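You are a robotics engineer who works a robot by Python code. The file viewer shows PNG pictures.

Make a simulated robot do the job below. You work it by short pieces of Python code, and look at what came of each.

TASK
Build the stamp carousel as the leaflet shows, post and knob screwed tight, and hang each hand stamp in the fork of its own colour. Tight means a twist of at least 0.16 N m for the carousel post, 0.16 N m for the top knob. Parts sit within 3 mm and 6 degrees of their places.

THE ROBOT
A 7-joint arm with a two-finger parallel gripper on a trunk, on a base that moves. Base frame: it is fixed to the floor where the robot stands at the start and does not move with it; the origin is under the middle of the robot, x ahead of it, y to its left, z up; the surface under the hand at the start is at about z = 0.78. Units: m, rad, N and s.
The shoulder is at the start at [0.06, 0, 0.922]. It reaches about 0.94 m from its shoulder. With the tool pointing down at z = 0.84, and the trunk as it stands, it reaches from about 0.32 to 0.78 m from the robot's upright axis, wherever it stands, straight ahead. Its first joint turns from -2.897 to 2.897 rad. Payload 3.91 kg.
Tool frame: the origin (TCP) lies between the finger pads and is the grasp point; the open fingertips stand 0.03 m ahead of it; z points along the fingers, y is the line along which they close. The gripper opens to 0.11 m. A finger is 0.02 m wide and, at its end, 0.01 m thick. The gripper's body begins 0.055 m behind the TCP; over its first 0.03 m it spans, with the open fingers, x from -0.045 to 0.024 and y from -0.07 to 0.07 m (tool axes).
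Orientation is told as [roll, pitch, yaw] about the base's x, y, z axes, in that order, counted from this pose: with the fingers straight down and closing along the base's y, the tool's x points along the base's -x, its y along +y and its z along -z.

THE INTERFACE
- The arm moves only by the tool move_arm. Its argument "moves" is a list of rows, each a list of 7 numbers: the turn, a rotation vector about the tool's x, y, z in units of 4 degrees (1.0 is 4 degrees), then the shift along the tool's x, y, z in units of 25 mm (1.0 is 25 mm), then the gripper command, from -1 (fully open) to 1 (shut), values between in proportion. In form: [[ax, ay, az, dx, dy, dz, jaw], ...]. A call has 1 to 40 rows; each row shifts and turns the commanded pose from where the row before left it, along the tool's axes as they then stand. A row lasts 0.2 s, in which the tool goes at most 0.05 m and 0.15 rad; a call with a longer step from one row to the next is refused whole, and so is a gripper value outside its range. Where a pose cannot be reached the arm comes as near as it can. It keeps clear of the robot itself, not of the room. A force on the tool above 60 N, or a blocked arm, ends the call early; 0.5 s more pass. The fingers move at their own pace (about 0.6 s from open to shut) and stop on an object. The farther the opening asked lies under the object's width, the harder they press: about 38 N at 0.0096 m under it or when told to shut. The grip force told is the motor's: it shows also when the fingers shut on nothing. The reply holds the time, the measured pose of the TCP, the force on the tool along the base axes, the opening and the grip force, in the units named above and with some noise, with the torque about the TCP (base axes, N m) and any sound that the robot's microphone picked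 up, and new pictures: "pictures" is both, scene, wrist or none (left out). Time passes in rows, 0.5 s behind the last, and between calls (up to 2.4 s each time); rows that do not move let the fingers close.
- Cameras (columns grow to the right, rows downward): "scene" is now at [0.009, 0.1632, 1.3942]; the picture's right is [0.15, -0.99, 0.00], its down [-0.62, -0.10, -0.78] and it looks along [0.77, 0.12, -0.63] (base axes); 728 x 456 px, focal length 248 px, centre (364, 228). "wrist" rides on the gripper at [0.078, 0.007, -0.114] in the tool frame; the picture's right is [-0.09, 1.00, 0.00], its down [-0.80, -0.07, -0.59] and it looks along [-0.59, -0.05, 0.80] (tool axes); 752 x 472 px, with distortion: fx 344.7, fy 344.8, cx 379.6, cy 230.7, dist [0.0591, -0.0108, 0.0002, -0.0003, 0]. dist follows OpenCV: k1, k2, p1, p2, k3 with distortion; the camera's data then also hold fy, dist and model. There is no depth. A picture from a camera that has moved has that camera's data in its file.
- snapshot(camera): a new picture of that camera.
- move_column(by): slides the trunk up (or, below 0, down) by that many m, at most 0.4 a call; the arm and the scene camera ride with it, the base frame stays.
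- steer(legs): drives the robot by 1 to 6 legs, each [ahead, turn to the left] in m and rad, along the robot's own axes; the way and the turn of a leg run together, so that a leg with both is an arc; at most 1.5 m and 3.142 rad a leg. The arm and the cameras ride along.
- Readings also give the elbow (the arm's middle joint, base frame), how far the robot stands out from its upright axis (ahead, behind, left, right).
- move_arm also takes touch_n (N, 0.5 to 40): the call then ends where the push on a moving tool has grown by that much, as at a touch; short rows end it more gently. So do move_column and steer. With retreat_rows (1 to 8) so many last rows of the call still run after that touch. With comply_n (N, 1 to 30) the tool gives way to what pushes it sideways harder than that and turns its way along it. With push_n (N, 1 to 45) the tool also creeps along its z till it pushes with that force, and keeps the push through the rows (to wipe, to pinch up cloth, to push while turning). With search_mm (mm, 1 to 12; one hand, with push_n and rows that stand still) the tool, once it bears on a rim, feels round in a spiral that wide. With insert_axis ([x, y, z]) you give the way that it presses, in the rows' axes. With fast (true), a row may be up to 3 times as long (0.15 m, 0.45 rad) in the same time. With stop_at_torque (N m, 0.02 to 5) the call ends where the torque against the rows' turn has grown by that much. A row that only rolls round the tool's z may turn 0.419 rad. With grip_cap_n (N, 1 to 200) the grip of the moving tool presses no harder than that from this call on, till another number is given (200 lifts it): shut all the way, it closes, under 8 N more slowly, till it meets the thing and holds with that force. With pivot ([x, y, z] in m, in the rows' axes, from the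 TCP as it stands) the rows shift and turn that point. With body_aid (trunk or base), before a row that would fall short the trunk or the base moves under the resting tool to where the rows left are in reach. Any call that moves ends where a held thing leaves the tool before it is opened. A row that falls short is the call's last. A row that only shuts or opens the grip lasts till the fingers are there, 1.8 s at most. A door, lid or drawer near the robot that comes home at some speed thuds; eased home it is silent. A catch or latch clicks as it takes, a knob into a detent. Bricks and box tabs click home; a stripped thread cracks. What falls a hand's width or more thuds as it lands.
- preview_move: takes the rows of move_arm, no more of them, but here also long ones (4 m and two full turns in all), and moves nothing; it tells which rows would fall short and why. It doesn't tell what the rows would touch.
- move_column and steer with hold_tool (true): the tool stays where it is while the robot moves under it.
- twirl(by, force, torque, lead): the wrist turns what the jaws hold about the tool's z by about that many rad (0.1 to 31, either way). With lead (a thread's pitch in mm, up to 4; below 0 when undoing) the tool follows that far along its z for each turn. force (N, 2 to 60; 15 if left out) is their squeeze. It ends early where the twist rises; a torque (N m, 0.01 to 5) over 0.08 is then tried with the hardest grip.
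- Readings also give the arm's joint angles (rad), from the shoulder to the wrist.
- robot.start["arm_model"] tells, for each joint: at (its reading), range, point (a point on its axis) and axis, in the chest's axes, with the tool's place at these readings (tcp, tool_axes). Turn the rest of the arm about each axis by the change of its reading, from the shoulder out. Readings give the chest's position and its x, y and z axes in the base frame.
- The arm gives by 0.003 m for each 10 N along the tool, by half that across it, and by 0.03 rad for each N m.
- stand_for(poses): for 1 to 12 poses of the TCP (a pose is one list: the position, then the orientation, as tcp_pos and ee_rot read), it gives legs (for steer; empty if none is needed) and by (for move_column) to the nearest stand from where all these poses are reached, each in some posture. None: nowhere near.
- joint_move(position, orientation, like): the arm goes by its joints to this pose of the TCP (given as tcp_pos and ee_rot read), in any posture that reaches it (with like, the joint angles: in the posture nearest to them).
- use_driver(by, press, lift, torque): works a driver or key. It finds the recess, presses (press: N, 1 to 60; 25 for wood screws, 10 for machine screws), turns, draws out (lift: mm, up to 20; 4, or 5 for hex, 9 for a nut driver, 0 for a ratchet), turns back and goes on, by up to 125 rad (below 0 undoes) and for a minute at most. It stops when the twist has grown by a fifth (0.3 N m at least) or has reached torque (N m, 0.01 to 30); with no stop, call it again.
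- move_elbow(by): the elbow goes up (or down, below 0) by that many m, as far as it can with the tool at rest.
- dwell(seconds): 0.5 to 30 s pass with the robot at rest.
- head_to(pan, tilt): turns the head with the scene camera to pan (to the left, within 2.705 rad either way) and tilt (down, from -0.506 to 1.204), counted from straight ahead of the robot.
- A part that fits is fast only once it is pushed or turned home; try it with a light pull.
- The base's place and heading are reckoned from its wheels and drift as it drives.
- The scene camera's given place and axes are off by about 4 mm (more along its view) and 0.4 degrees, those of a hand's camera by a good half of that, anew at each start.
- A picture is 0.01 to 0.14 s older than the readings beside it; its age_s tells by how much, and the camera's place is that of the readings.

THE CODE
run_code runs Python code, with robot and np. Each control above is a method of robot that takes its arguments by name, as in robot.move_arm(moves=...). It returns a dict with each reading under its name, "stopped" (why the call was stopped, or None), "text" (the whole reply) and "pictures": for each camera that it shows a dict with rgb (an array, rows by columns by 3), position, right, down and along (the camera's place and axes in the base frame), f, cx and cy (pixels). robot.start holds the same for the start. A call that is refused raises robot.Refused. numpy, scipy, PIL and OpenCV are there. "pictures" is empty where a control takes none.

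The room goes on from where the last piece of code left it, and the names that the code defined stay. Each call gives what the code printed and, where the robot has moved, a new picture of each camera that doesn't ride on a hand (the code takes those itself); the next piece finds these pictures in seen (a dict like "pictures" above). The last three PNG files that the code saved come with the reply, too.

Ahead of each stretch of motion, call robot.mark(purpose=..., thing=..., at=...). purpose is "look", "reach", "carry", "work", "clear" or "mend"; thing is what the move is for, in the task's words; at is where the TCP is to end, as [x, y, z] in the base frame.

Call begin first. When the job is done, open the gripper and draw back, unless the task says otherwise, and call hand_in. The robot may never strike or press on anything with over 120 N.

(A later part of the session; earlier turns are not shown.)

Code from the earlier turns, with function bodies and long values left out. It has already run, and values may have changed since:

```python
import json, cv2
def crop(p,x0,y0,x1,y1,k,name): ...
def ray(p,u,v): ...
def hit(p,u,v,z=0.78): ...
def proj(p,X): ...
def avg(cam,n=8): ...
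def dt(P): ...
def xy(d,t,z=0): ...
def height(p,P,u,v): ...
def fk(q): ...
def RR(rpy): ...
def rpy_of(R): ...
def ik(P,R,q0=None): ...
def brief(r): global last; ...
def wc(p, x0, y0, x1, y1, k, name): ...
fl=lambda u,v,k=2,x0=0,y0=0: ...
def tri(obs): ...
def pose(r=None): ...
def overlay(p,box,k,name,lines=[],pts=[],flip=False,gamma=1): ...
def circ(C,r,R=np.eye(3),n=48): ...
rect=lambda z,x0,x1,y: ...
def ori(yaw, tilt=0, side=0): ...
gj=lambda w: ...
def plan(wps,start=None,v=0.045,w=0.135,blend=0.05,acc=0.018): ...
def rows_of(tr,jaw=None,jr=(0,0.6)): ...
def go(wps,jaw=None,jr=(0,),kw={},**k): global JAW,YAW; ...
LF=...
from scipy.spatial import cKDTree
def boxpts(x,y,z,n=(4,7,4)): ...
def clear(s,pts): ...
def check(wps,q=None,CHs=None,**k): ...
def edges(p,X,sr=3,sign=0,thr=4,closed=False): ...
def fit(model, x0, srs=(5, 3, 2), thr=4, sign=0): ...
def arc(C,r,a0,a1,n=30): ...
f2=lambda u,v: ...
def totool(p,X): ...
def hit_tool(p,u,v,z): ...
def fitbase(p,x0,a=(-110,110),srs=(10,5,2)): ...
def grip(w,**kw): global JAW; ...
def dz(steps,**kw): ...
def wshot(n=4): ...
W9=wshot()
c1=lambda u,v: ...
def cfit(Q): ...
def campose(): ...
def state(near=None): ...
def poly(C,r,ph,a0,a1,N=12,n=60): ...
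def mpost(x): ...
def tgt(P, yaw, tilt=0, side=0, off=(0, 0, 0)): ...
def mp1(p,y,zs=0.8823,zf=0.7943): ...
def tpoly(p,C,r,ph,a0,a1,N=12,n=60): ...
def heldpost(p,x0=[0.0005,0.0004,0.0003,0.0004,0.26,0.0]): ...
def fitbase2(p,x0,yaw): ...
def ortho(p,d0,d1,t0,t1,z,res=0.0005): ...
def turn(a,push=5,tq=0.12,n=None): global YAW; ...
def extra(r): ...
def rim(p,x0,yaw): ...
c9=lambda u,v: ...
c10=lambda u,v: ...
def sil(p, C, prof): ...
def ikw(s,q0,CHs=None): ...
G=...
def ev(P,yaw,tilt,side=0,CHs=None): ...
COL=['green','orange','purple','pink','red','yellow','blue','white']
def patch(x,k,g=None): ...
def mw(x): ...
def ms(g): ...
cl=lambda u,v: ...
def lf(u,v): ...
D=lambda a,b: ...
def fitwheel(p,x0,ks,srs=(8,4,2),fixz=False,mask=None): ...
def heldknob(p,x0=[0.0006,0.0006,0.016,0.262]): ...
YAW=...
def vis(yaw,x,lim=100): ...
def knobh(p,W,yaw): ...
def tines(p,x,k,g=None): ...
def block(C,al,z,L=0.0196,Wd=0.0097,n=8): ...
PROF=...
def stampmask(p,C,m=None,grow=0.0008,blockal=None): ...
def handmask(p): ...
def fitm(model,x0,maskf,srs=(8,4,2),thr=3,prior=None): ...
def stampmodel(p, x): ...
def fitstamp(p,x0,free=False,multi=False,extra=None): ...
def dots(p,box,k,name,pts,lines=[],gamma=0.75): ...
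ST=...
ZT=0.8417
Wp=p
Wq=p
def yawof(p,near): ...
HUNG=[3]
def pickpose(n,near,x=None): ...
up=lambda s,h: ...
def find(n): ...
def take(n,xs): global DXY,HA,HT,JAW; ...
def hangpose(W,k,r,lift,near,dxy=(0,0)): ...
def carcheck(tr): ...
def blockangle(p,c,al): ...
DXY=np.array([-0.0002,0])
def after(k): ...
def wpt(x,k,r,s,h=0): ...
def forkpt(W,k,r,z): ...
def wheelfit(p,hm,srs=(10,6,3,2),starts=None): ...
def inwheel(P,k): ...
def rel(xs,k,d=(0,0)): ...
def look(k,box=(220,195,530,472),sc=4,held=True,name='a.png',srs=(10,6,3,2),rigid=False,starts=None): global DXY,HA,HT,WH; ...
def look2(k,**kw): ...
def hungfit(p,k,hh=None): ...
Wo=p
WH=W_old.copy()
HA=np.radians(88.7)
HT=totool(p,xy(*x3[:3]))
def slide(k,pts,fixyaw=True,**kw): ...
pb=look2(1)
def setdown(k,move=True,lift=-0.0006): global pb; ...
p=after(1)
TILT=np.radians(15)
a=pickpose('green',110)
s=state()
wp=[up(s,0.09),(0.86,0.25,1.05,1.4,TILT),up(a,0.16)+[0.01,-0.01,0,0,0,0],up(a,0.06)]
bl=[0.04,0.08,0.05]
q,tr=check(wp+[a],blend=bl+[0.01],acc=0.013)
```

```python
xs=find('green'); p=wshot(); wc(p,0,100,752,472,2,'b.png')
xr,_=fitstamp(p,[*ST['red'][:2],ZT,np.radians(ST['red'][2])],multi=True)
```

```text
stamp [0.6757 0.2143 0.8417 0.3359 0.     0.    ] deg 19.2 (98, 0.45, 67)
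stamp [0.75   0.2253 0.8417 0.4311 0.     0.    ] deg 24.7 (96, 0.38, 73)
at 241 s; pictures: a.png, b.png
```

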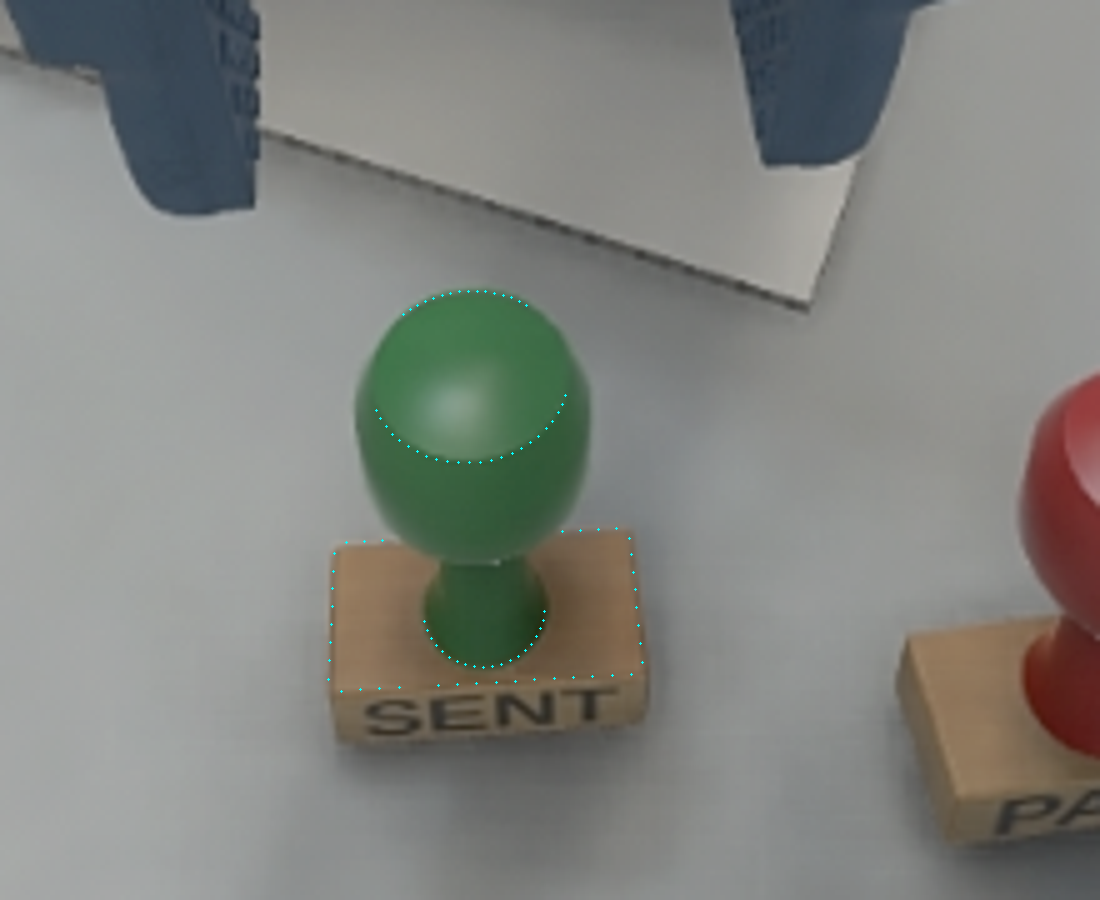

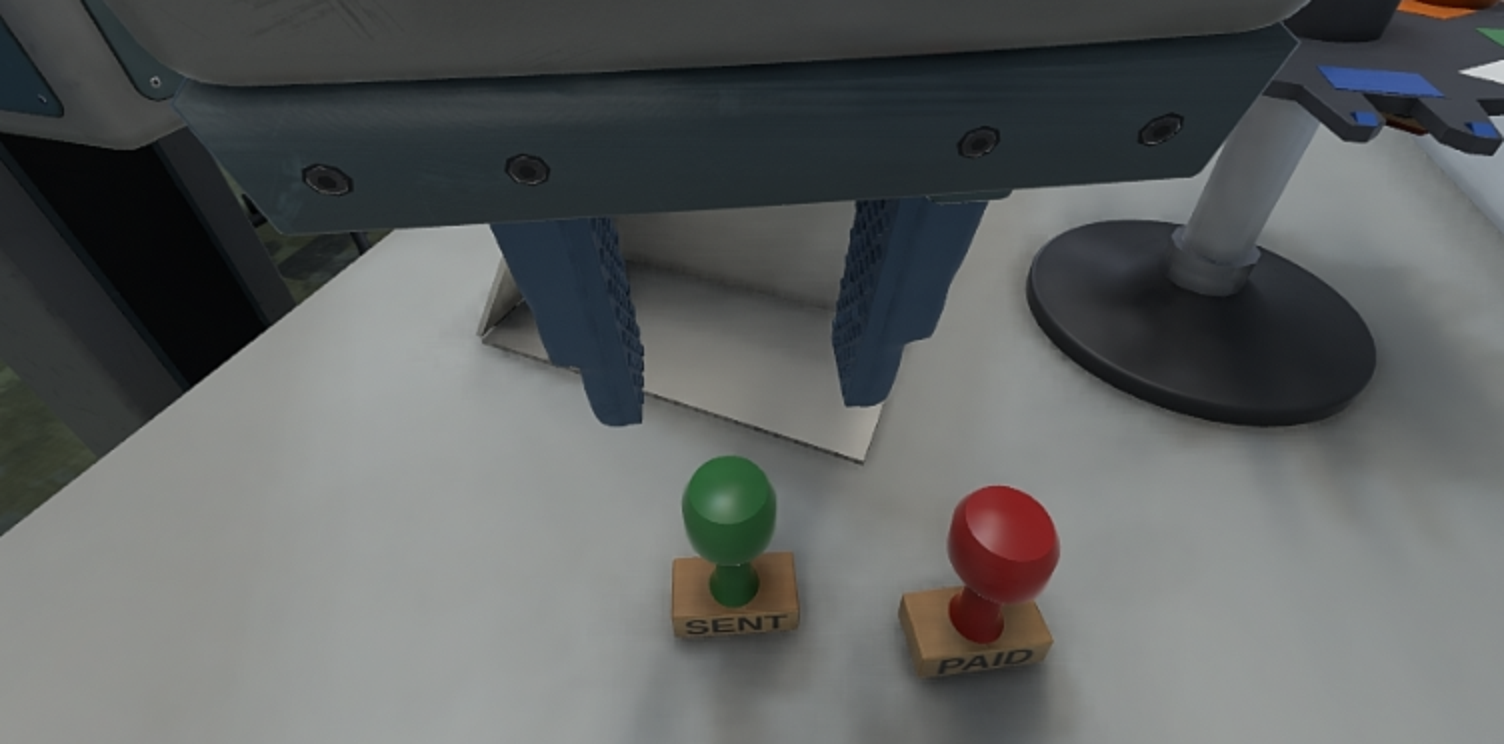

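```python
ST['red']=[xr[0],xr[1],np.degrees(xr[3])]
ok=take('green',xs)
b=hangpose(WH,0,0.105,0.008,0); b0=hangpose(WH,0,0.116,0.009,0); s=state()
wp=[up(s,0.13)+[0.004,-0.008,0,0,0,0],(0.86,0.22,1.04,0.8,TILT),up(b0,0.09),b0,b]; bl=[0.06,0.08,0.03,0.012]
q,tr=check(wp,blend=bl,acc=0.011); carcheck(tr); print(robot.preview_move(moves=rows_of(tr))['text'])
```

```text
t 242.1 tcp [0.7078 0.0264 0.8603] rot [ 0.009 -0.262  1.652] F [0.4, 0.0, -0.1] T [0.0, 0.03, 0.0] w 0.0457 ff 0.0 stop None
   q [1.011, 0.902, 0.578, 1.911, -0.461, 0.693, -2.077] base [0.3252, 0.3343, -0.244] chest [0.3244, 0.3345, 1.1235]
   rows 6 state [0.6787 0.2068 0.8601 1.91   0.2613 0.0057] err [ 0.0004 -0.0013  0.0009  0.0034 -0.0005  0.0057]
    ["joints allow a turn about the tool's z of: [6.283, -1.396]"]
stamp [0.6767 0.2131 0.8417 0.3702 0.     0.    ] deg 21.2 (92, 0.41, 57)
equator in tool [ 0.0009 -0.0004  0.0288]
t 243.4 tcp [0.7099 0.028  0.8607] rot [ 0.009 -0.262  1.652] F [-0.4, 0.5, 0.8] T [0.01, -0.01, 0.0] w 0.0258 ff 18.2 stop None
   q [1.007, 0.904, 0.578, 1.909, -0.459, 0.695, -2.075] base [0.3252, 0.3343, -0.244] chest [0.3244, 0.3345, 1.1235]
stamp [ 0.675   0.2147  0.8417  0.3327 -0.0001 -0.0013] deg 19.1 (95, 0.17, 75)
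held [-0.0028  0.0004  0.0209] 89.64397666891384
n 23 min hand-leaflet, arm-leaflet, wall, -ikerr [ 0.0493  0.0683  0.0209 -0.    ] at [ 7  3 20  8] q end [-0.05  0.83 -0.1   1.43  0.1   0.62 -0.02] q7 -2.25 -0.01
radius, stamp bottom z: [(0.258, 0.778), (0.258, 0.785), (0.259, 0.803), (0.26, 0.832), (0.259, 0.871), (0.246, 0.904), (0.232, 0.918), (0.219, 0.925), (0.208, 0.931), (0.199, 0.936), (0.19, 0.942), (0.181, 0.947), (0.171, 0.951), (0.16, 0.955), (0.146, 0.959), (0.13, 0.961), (0.115, 0.963), (0.106, 0.965), (0.107, 0.967), (0.115, 0.955), (0.116, 0.918), (0.116, 0.892), (0.11, 0.878), (0.105, 0.878)]
every row is in reach
at 243 s; pictures: scene, a.png
```

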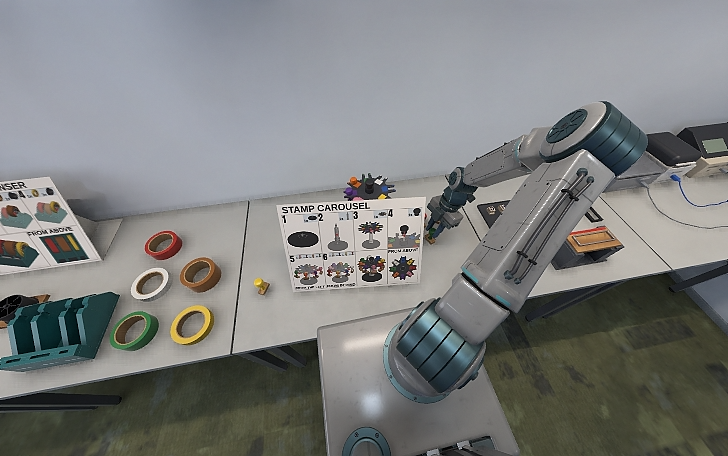

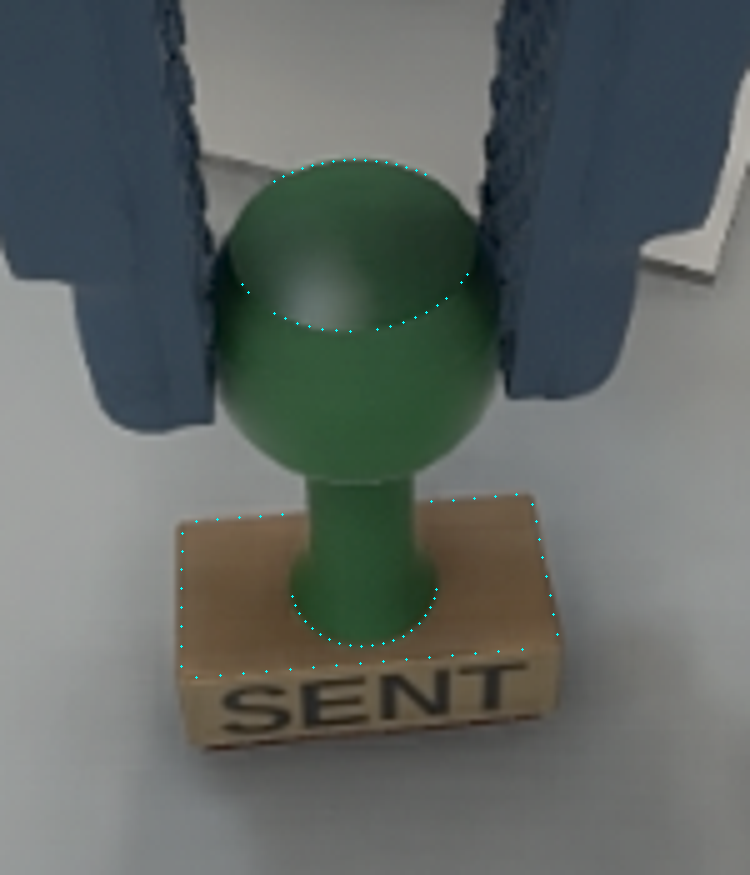

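```python
def fitdepth(p,x0,extra=None):
    hm=handmask(p)
    if extra is not None: hm=hm|extra
    def mk(x):
        h=hm.copy(); X=np.concatenate([arc([x[0],x[1],x[2]-a],r+0.0006,0,360,24) for a,r in PROF[:5]]); cv2.fillConvexPoly(h,cv2.convexHull(proj(p,X).round().astype(np.int32)),1)
        return [hm,stampmask(p,x,hm.copy()),h]
    def m(x):
        B=[x[0]+x[4],x[1]+x[5]]; zb=x[2]-0.0503; cam=dt(p['position']); a0=np.degrees(np.arctan2(cam[1]-x[1],cam[0]-x[0])); bl=block(B,x[3],zb,0.0197,0.0098,n=24)[:2]+block(B,x[3],zb,0.0197,0.0098,n=12)[2:]
        return [(p,arc(x,0.0109,a0-70,a0+70,24),0),(p,arc(x,0.0109,a0+140,a0+220,16),0),(p,arc([*B,zb],0.0079,a0-80,a0+80,20),2)]+[(p,X,1) for X in bl]
    x,e,pts=fitm(m,x0,mk,srs=(3,2,2),thr=2); print('depthfit',x,np.degrees(x[3]).round(1),e); return x,pts
for q_,x0 in ((W9,[0.5675,0.1137,ZT,1.55,0,0]),(Wp,[0.7254,0.7732,ZT,1.8687,0,0]),(Wq,[0.723,0.7712,ZT,1.8678,0,0]),(Wo,[0.4557,0.3879,ZT,0.4,0,0]),(p,[0.6757,0.2143,ZT,0.336,0,0])): fitdepth(q_,x0)
def reheld():
    global HT,HA
    p=wshot(); ya=yawof(p,YAW); x,pts=fitdepth(p,[*dt(p['T']+p['R']@HT),ya+HA,0,0]); HT=totool(p,xy(*x[:3])); HA=x[3]-ya; print('held',HT,np.degrees(HA)%180); dots(p,(300,225,450,400),5,'a.png',pts)
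reheld()
```

```text
depthfit [ 0.5657  0.1138  0.845   1.5514  0.0005 -0.0001] 88.9 (138, 0.2, 123)
depthfit [ 0.7253  0.7731  0.8417  1.8831  0.     -0.0001] 107.9 (126, 0.2, 104)
depthfit [ 0.7235  0.7722  0.8431  1.8602 -0.0002 -0.0002] 106.6 (129, 0.21, 99)
depthfit [ 0.4567  0.3858  0.846   0.4011 -0.0001  0.0003] 23.0 (140, 0.28, 109)
depthfit [ 0.6767  0.2122  0.8455  0.3407 -0.0002  0.0003] 19.5 (142, 0.22, 120)
depthfit [ 0.6761  0.2114  0.8451  0.3378 -0.0007  0.0003] 19.4 (143, 0.2, 129)
held [-0.0004  0.0006  0.0168] 89.93704699479147
at 243 s; pictures: a.png
```

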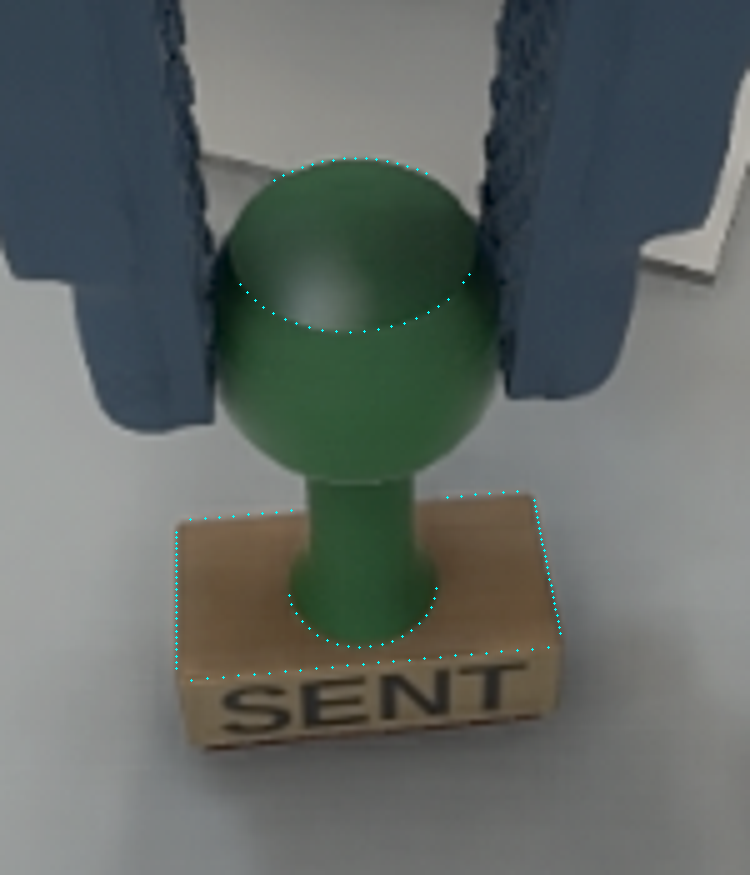

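```python
ZT=0.8445; HH=0.0175
def stampmodel(p,x):
    B=[x[0]+x[4],x[1]+x[5]]; zb=x[2]-0.0503; cam=dt(p['position']); a0=np.degrees(np.arctan2(cam[1]-x[1],cam[0]-x[0]))
    return [(p,arc(x,0.0109,a0-70,a0+70,24),0),(p,arc(x,0.0109,a0+140,a0+220,16),0),(p,arc([*B,zb],0.0079,a0-80,a0+80,20),2)]+[(p,X,1) for X in block(B,x[3],zb,0.0197,0.0098)]
b=hangpose(WH,0,0.105,0.008,0); b0=hangpose(WH,0,0.116,0.009,0); s=state()
wp=[up(s,0.13)+[0.004,-0.008,0,0,0,0],(0.86,0.21,1.04,0.8,TILT),up(b0,0.09),b0,b]; bl=[0.06,0.08,0.03,0.012]
q,tr=check(wp,blend=bl,acc=0.011)
robot.mark(purpose='carry',thing='green hand stamp',at=list(xy(*hangpose(WH,0,0.072,0,0)[:3])))
r=go(wp,blend=bl,acc=0.011)
```

```text
n 23 min hand-leaflet, arm-leaflet, wall, -ikerr [ 0.0523  0.0683  0.0172 -0.    ] at [ 7  3 20  9] q end [-0.05  0.84 -0.1   1.42  0.1   0.62 -0.01] q7 -2.25 -0.0
t 248.4 tcp [1.0182 0.1507 0.9565] rot [ 0.001 -0.267 -0.313] F [0.3, 0.0, 0.2] T [0.0, 0.01, 0.0] w 0.0258 ff 17.9 stop None
   q [0.047, 0.845, 0.058, 1.415, -0.098, 0.618, 0.126] base [0.3252, 0.3343, -0.244] chest [0.3244, 0.3347, 1.1235]
   rows 23 state [ 0.9475  0.4068  0.9561 -0.0544  0.2699  0.0001] err [ 0.0034  0.0014 -0.0019 -0.0014  0.0081  0.0001]
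    ["joints allow a turn about the tool's z of: [3.491, -3.665]"]
at 248 s; pictures: scene
```

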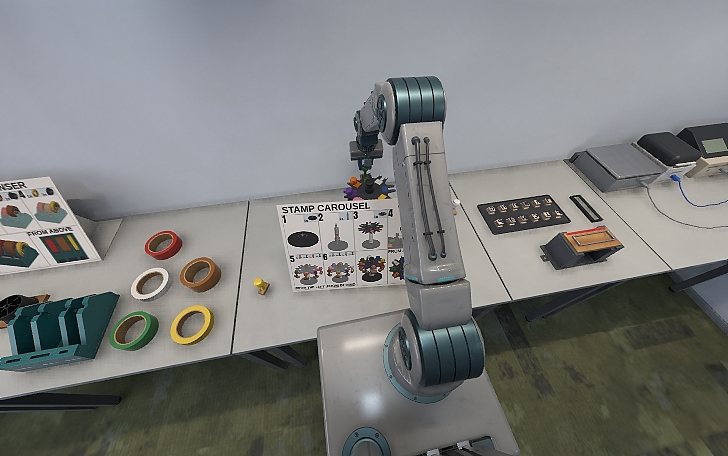

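```python
p=look(0,box=(180,195,570,472),sc=3.5)
```

```text
wheel [ 0.8471  0.4112  0.9158 -0.055  -0.0066 -0.0432] -3.15 (119, 0.1, 106)
stamp [ 0.9522  0.4071  0.9401 -1.6202  0.0009  0.0002] deg -92.8 (66, 0.14, 61)
slip [ 0.0001  0.     -0.    ] 0.3
green radius 0.1056 side 0.0015 head over plate 0.0068 block angle err -0.0
at 248 s; pictures: a.png
```

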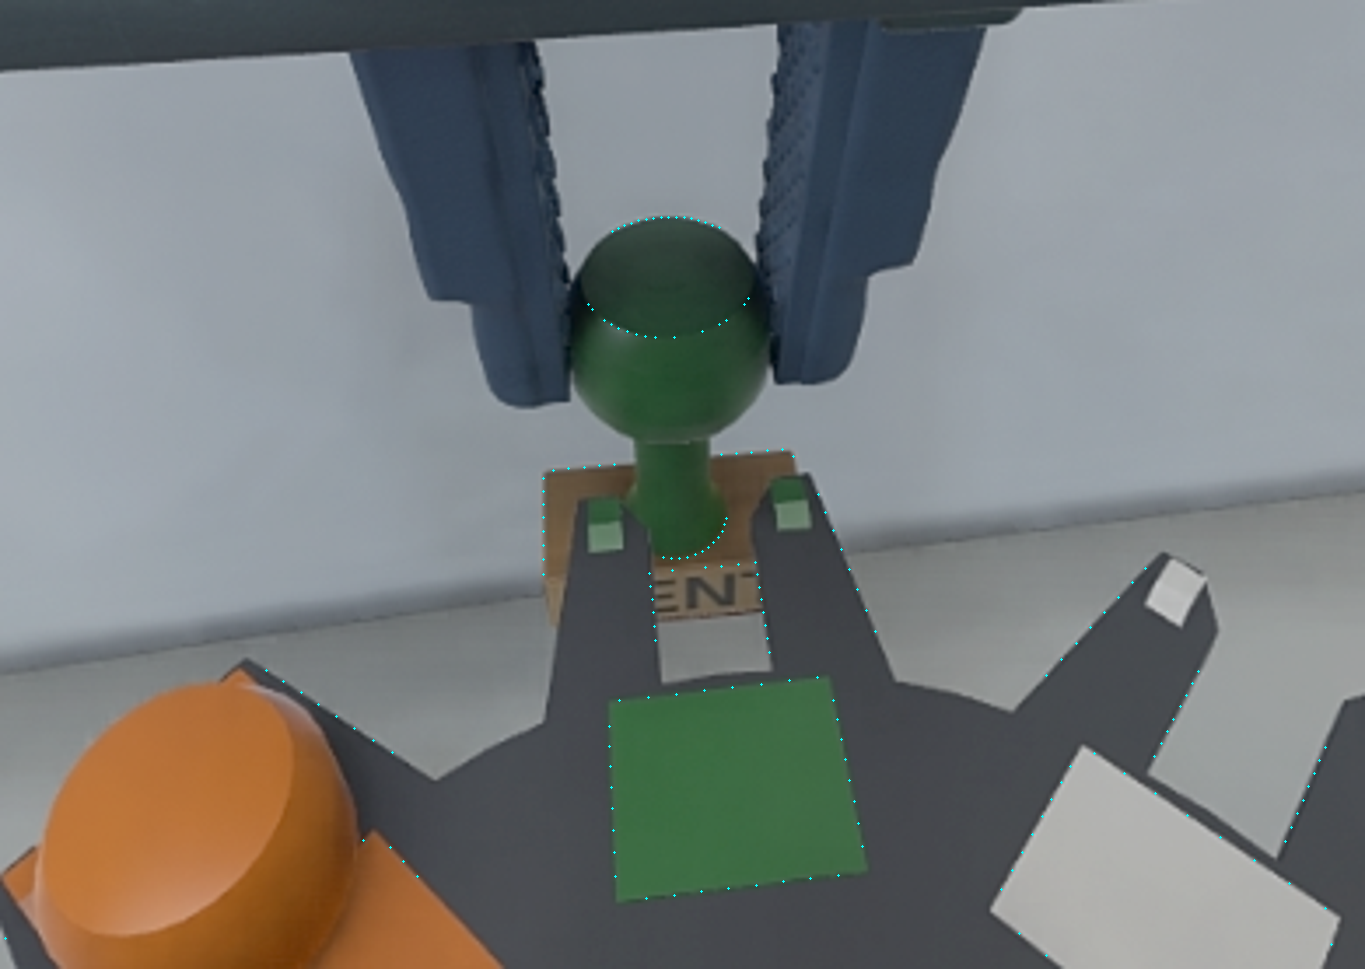

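```python
SL=[(0.098,0.008),(0.077,0.006),(0.0714,0.0010)]
def insert(k):
    global pb
    r=slide(k,SL); pb=look2(k)
    c=dt(pb['T']+pb['R']@HT); e=inwheel([c[0]+DXY[0],c[1]+DXY[1],c[2]-0.018],k)
    if r['stopped'] is None and 0.0695<e[0]<0.0731 and abs(e[1])<0.0016 and -0.0015<e[2]<0.0022: setdown(k,move=False); return True
    print('NOT RELEASED'); return False
done=insert(0)
```

```text
t 250.2 tcp [0.9852 0.1605 0.9518] rot [ 0.001 -0.267 -0.313] F [1.0, -0.1, 0.1] T [-0.02, -0.04, 0.0] w 0.0258 ff 18.5 stop None
   q [0.045, 0.778, 0.051, 1.569, -0.099, 0.529, 0.134] base [0.3252, 0.3343, -0.244] chest [0.3244, 0.3347, 1.1235]
   rows 8 state [ 0.9137  0.4083  0.9518 -0.0538  0.2681  0.0003] err [ 0.0005  0.0014  0.0013  0.0006 -0.0018  0.0002]
    ["joints allow a turn about the tool's z of: [3.665, -3.84]"]
wheel [ 0.846   0.4119  0.9163 -0.0512 -0.0079 -0.0392] -2.94 (142, 0.17, 138)
green radius 0.0728 side 0.0005 head over plate 0.0019 block angle err -0.2
t 250.8 tcp [0.9852 0.1605 0.9516] rot [ 0.001 -0.267 -0.311] F [-0.3, 0.1, 0.3] T [0.0, -0.01, -0.02] w 0.0357 ff 0.1 stop None
   q [0.045, 0.778, 0.051, 1.569, -0.099, 0.529, 0.134] base [0.3252, 0.3343, -0.244] chest [0.3244, 0.3347, 1.1235]
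at 251 s; pictures: scene, a.png
```

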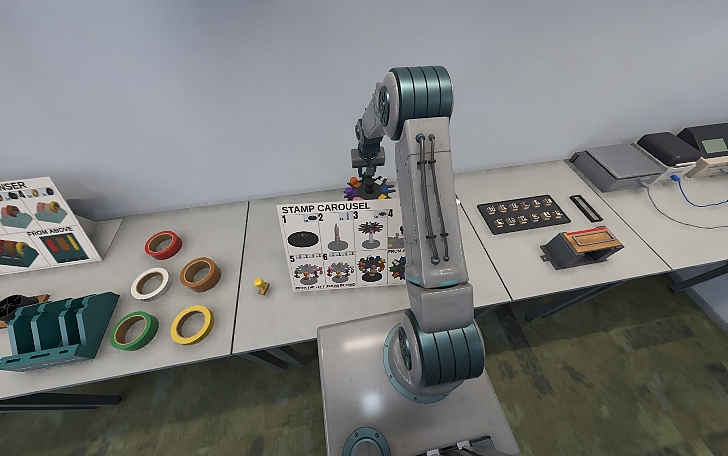

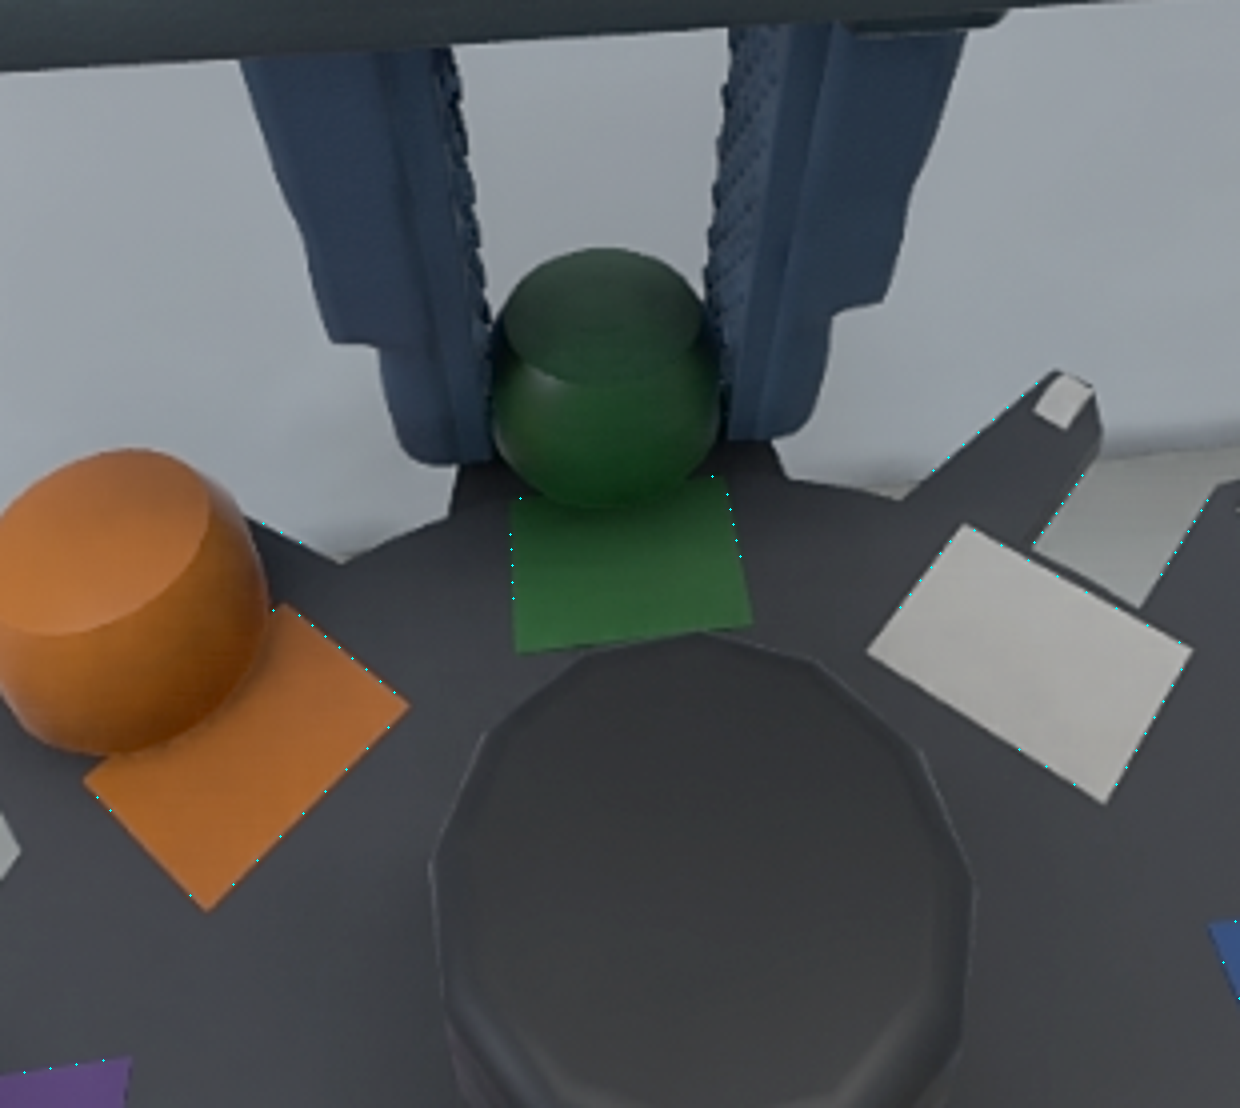

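```python
p=after(0); x=hungfit(p,0); hungfit(p,1)
ST['white']=[0.792,0.075,-3]; ST['blue']=[0.763,0.146,-40]
a=pickpose('white',-90); s=state()
wp=[up(s,0.085),(0.85,0.16,1.02,-1.1,TILT),up(a,0.12),up(a,0.06)]; bl=[0.04,0.08,0.03]
q,tr=check(wp+[a],blend=bl+[0.01],acc=0.013); t=robot.preview_move(moves=rows_of(tr))['text']; print(t)
if 0.07<x[0]<0.0745 and t.startswith('every'):
    robot.mark(purpose='reach',thing='white hand stamp',at=list(xy(*a[:3])))
    r=go(wp,jaw=0.046,jr=(0.22,),blend=bl,acc=0.013)
```

```text
wheel [ 0.8461  0.4117  0.9165 -0.0539 -0.024  -0.0343] -3.09 (143, 0.17, 139)
green hangs at radius 0.0728 side 0.0006 (top r 0.0108) (40, 0.1)
green hangs at radius 0.0728 side 0.0006 (top r 0.0108) (40, 0.1)
orange hangs at radius 0.0725 side -0.0003 (top r 0.0108) (48, 0.1)
n 19 min hand-leaflet, arm-leaflet, wall, -ikerr [ 0.0848  0.0999  0.0586 -0.    ] at [ 0 19  4  8] q end [ 0.25  1.   -0.39  1.53  0.17  0.55  1.05] q7 -0.01 1.07
every row is in reach
t 254.8 tcp [ 0.7835 -0.1234  0.9187] rot [ 0.   -0.26 -1.88] F [-0.4, 0.4, 0.1] T [-0.02, 0.03, -0.01] w 0.0458 ff 0.1 stop None
   q [0.239, 0.883, -0.414, 1.557, 0.133, 0.639, 1.042] base [0.3252, 0.3343, -0.244] chest [0.3244, 0.3346, 1.1236]
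   rows 18 state [ 0.7885  0.0779  0.9181 -1.623   0.261  -0.0009] err [-0.0035 -0.0038 -0.0011  0.0001 -0.0008 -0.0009]
    ["joints allow a turn about the tool's z of: [2.618, -4.887]"]
at 255 s; pictures: scene, a.png
```

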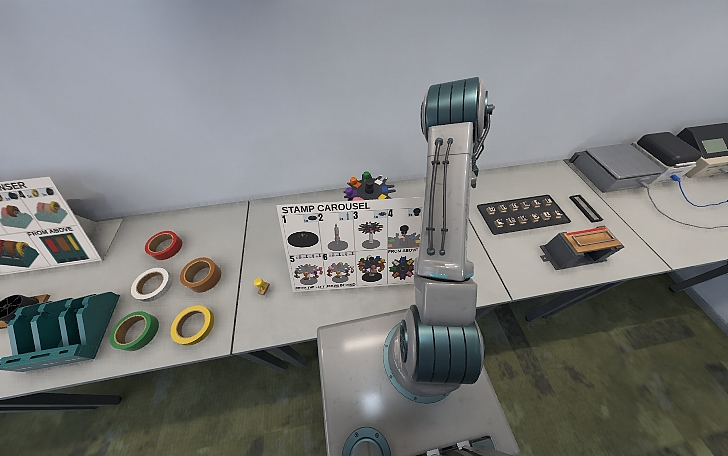

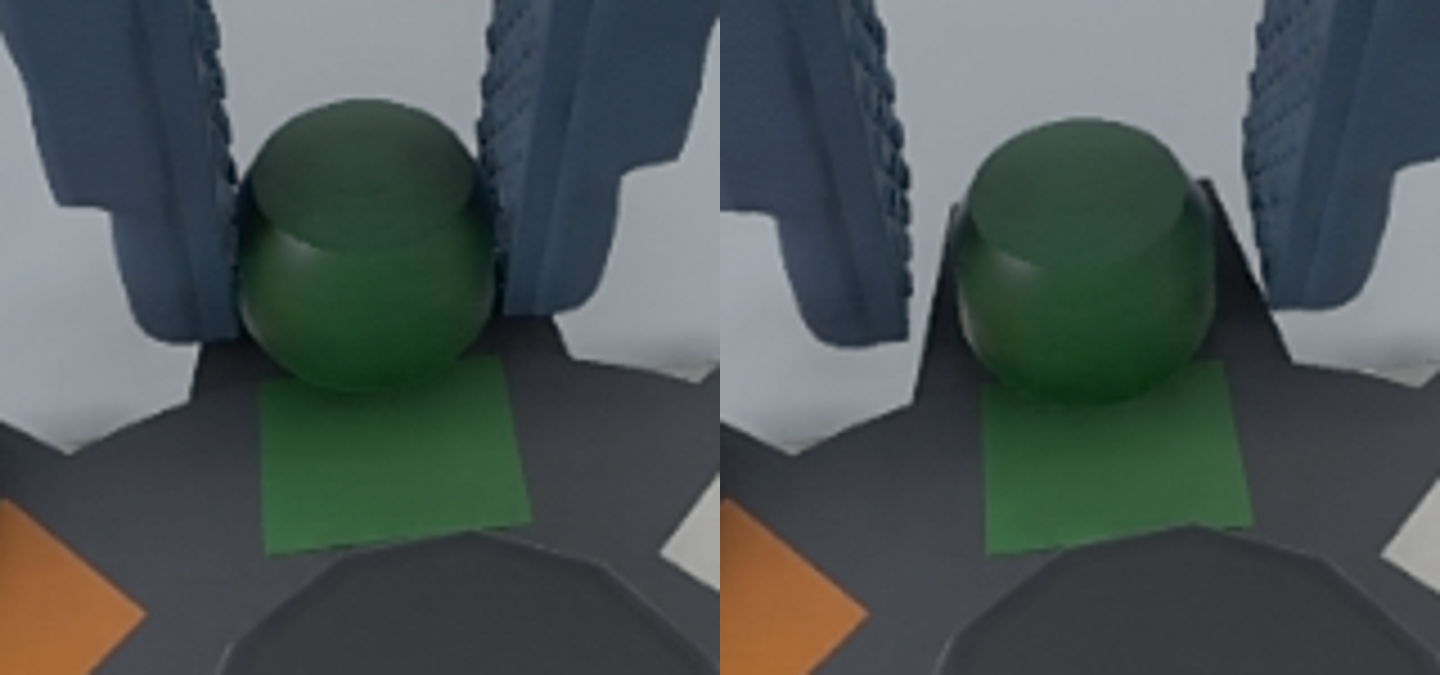

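```python
xs=find('white')
```

```text
stamp [ 0.7931  0.0698  0.8445 -0.0397  0.      0.    ] deg -2.3 (97, 0.4, 68)
at 255 s; pictures: a.png
```

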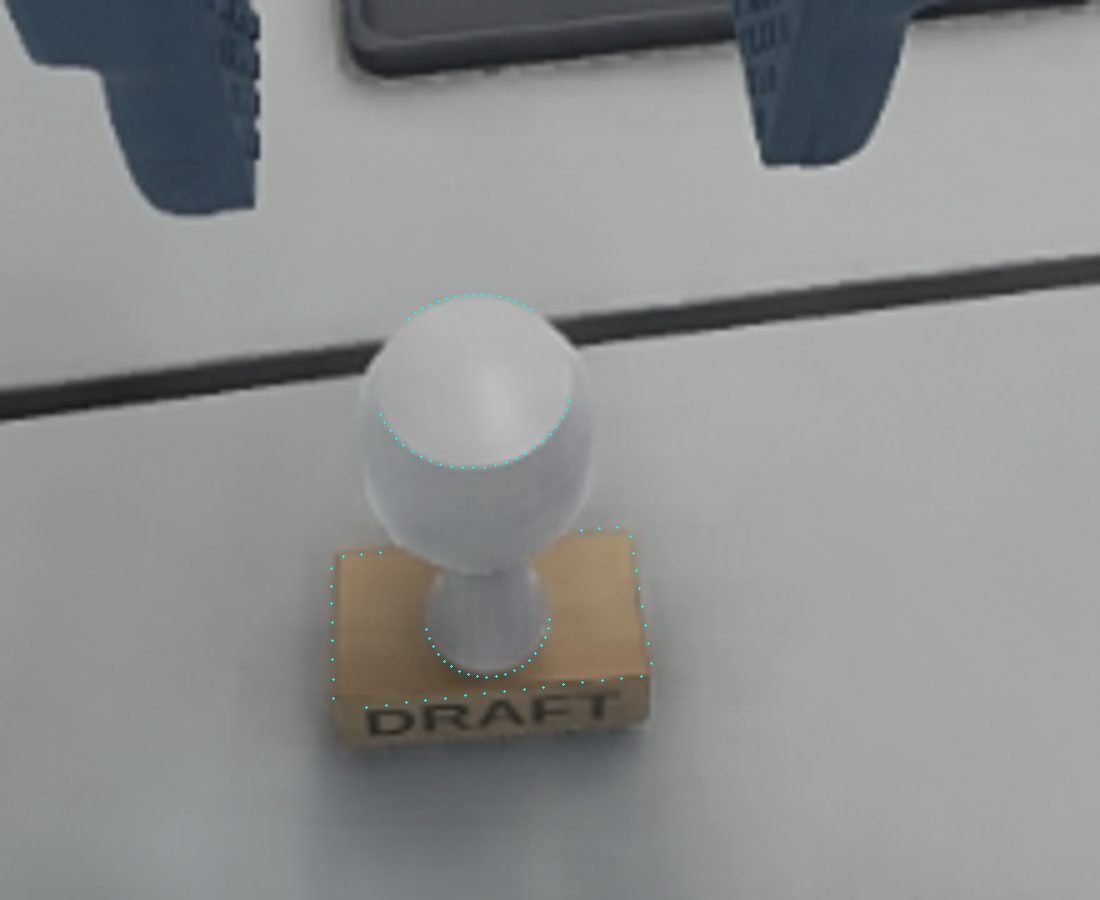

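```python
xs,_=fitdepth(wshot(),xs)
ok=take('white',xs)
if ok:
    reheld()
    b=hangpose(WH,7,0.106,0.008,-0.8); s=state()
    wp=[up(s,0.105),b+[0.006,-0.04,0.002,0,0,0],b]; bl=[0.045,0.02]
    q,tr=check(wp,blend=bl,acc=0.011); carcheck(tr); print(robot.preview_move(moves=rows_of(tr))['text'])
```

```text
depthfit [ 0.7929  0.0697  0.8442 -0.0642  0.0001 -0.0006] -3.7 (138, 0.2, 131)
t 256.3 tcp [ 0.786  -0.1268  0.8604] rot [ 0.    -0.262 -1.888] F [0.2, 0.3, 0.3] T [0.03, -0.01, 0.01] w 0.0458 ff 0.0 stop None
   q [0.257, 1.0, -0.391, 1.518, 0.159, 0.564, 1.056] base [0.3252, 0.3343, -0.244] chest [0.3244, 0.3345, 1.1236]
   rows 6 state [ 0.793   0.0771  0.8596 -1.6307  0.2633 -0.0008] err [ 0.      0.0008  0.0004  0.0043  0.0015 -0.0008]
    ["joints allow a turn about the tool's z of: [2.443, -4.887]"]
stamp [ 0.793   0.0731  0.8442 -0.0256  0.      0.    ] deg -1.5 (94, 0.91, 42)
equator in tool [0.0033 0.0003 0.0277]
t 257.6 tcp [ 0.7876 -0.1275  0.8621] rot [ 0.001 -0.263 -1.895] F [0.4, 0.3, 0.1] T [0.01, 0.01, 0.01] w 0.0259 ff 18.4 stop None
   q [0.255, 1.0, -0.394, 1.517, 0.161, 0.567, 1.061] base [0.3252, 0.3343, -0.244] chest [0.3244, 0.3346, 1.1236]
stamp [ 0.794   0.0715  0.8442 -0.0554 -0.0009 -0.0011] deg -3.2 (93, 0.23, 72)
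held [-0.0011  0.0011  0.0177] 90.62639187990978
depthfit [ 0.7938  0.0706  0.8434 -0.0598 -0.0007 -0.0008] -3.4 (141, 0.21, 119)
held [-0.0017  0.0009  0.0187] 90.37321201582526
n 13 min hand-leaflet, arm-leaflet, wall, -ikerr [ 0.1208  0.1028  0.0198 -0.    ] at [13  0 11  9] q end [-0.14  0.83 -0.31  1.48  0.06  0.68  0.76] q7 0.71 1.07
radius, stamp bottom z: [(0.345, 0.779), (0.345, 0.787), (0.345, 0.804), (0.345, 0.833), (0.337, 0.87), (0.302, 0.884), (0.265, 0.883), (0.229, 0.883), (0.196, 0.882), (0.166, 0.882), (0.144, 0.882), (0.124, 0.881), (0.11, 0.88), (0.106, 0.88)]
every row is in reach
at 258 s; pictures: scene, a.png
```

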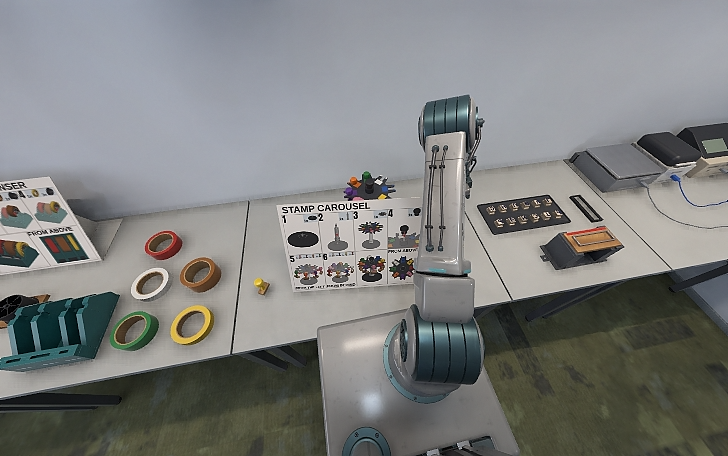

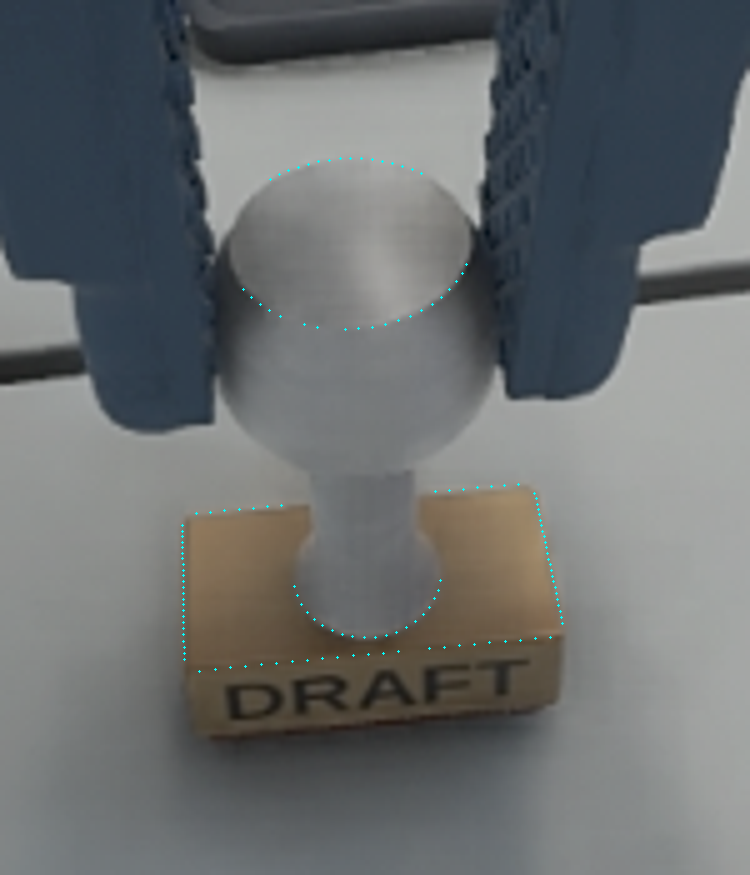

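```python
robot.mark(purpose='carry',thing='white hand stamp',at=list(xy(*hangpose(WH,7,0.072,0,-0.8)[:3])))
r=go(wp,blend=bl,acc=0.011)
```

```text
t 260.8 tcp [0.9714 0.0952 0.9592] rot [ 0.001 -0.266 -1.106] F [1.2, -0.5, 0.7] T [0.05, 0.0, -0.01] w 0.0259 ff 18.5 stop None
   q [-0.099, 0.826, -0.25, 1.473, -0.016, 0.672, 0.822] base [0.3252, 0.3343, -0.244] chest [0.3244, 0.3346, 1.1236]
   rows 13 state [ 0.9147  0.3385  0.9582 -0.8484  0.2677 -0.0015] err [ 0.0022  0.0005 -0.003  -0.0026  0.0059 -0.0015]
    ["joints allow a turn about the tool's z of: [2.793, -4.538]"]
at 261 s; pictures: scene
```

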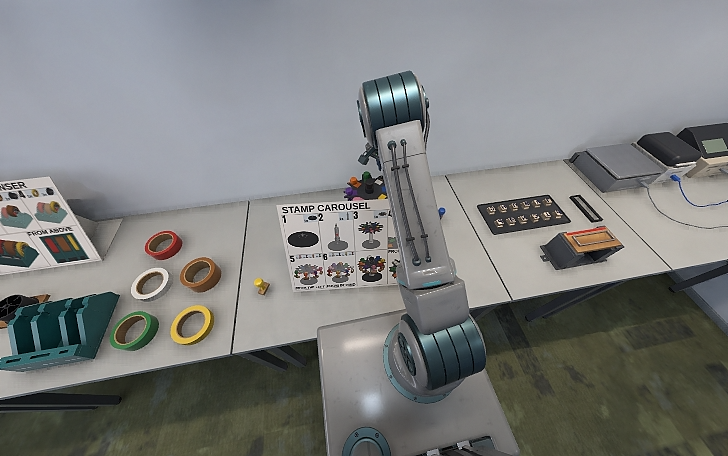

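```python
p=look(7,box=(180,195,570,472),sc=3.5)
```

```text
wheel [ 0.8455  0.4065  0.9146 -0.0547 -0.0174 -0.0391] -3.13 (81, 0.12, 73)
stamp [ 0.9198  0.3341  0.9406  0.7252 -0.0001 -0.001 ] deg 41.6 (68, 0.19, 64)
slip [-0.0001 -0.0001  0.    ] -0.2
white radius 0.1040 side 0.0064 head over plate 0.0064 block angle err -0.1
at 261 s; pictures: a.png
```

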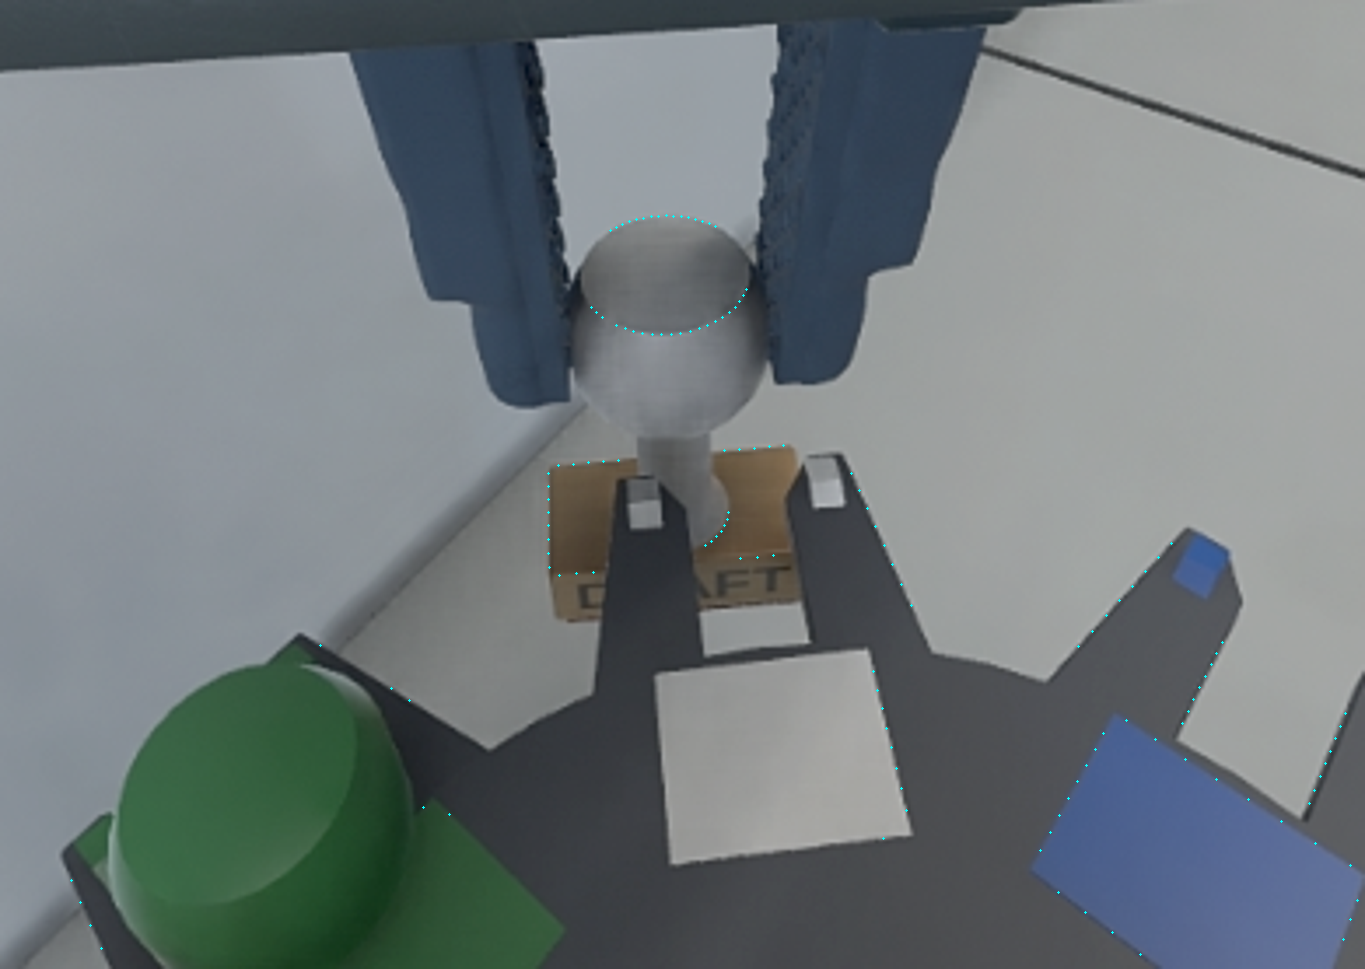

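```python
r=slide(7,[(0.0985,0.008)],acc=0.003)
p=look2(7,box=(180,195,570,472),sc=3.5)
```

```text
t 261.8 tcp [0.9613 0.0965 0.9622] rot [-0.003 -0.261 -1.106] F [0.7, 0.1, 0.3] T [-0.01, -0.02, 0.02] w 0.0259 ff 18.8 stop None
   q [-0.101, 0.803, -0.25, 1.51, -0.017, 0.667, 0.817] base [0.3252, 0.3343, -0.244] chest [0.3245, 0.3346, 1.1236]
   rows 4 state [ 0.9053  0.3374  0.9618 -0.8463  0.2622 -0.0048] err [-0.0009 -0.0008  0.0019  0.0021 -0.0055 -0.0032]
    ["joints allow a turn about the tool's z of: [2.793, -4.538]"]
wheel [ 0.845   0.4067  0.9162 -0.056  -0.0214 -0.0303] -3.21 (67, 0.15, 59)
white radius 0.0989 side -0.0013 head over plate 0.0091 block angle err 0.1
at 262 s; pictures: scene, a.png
```

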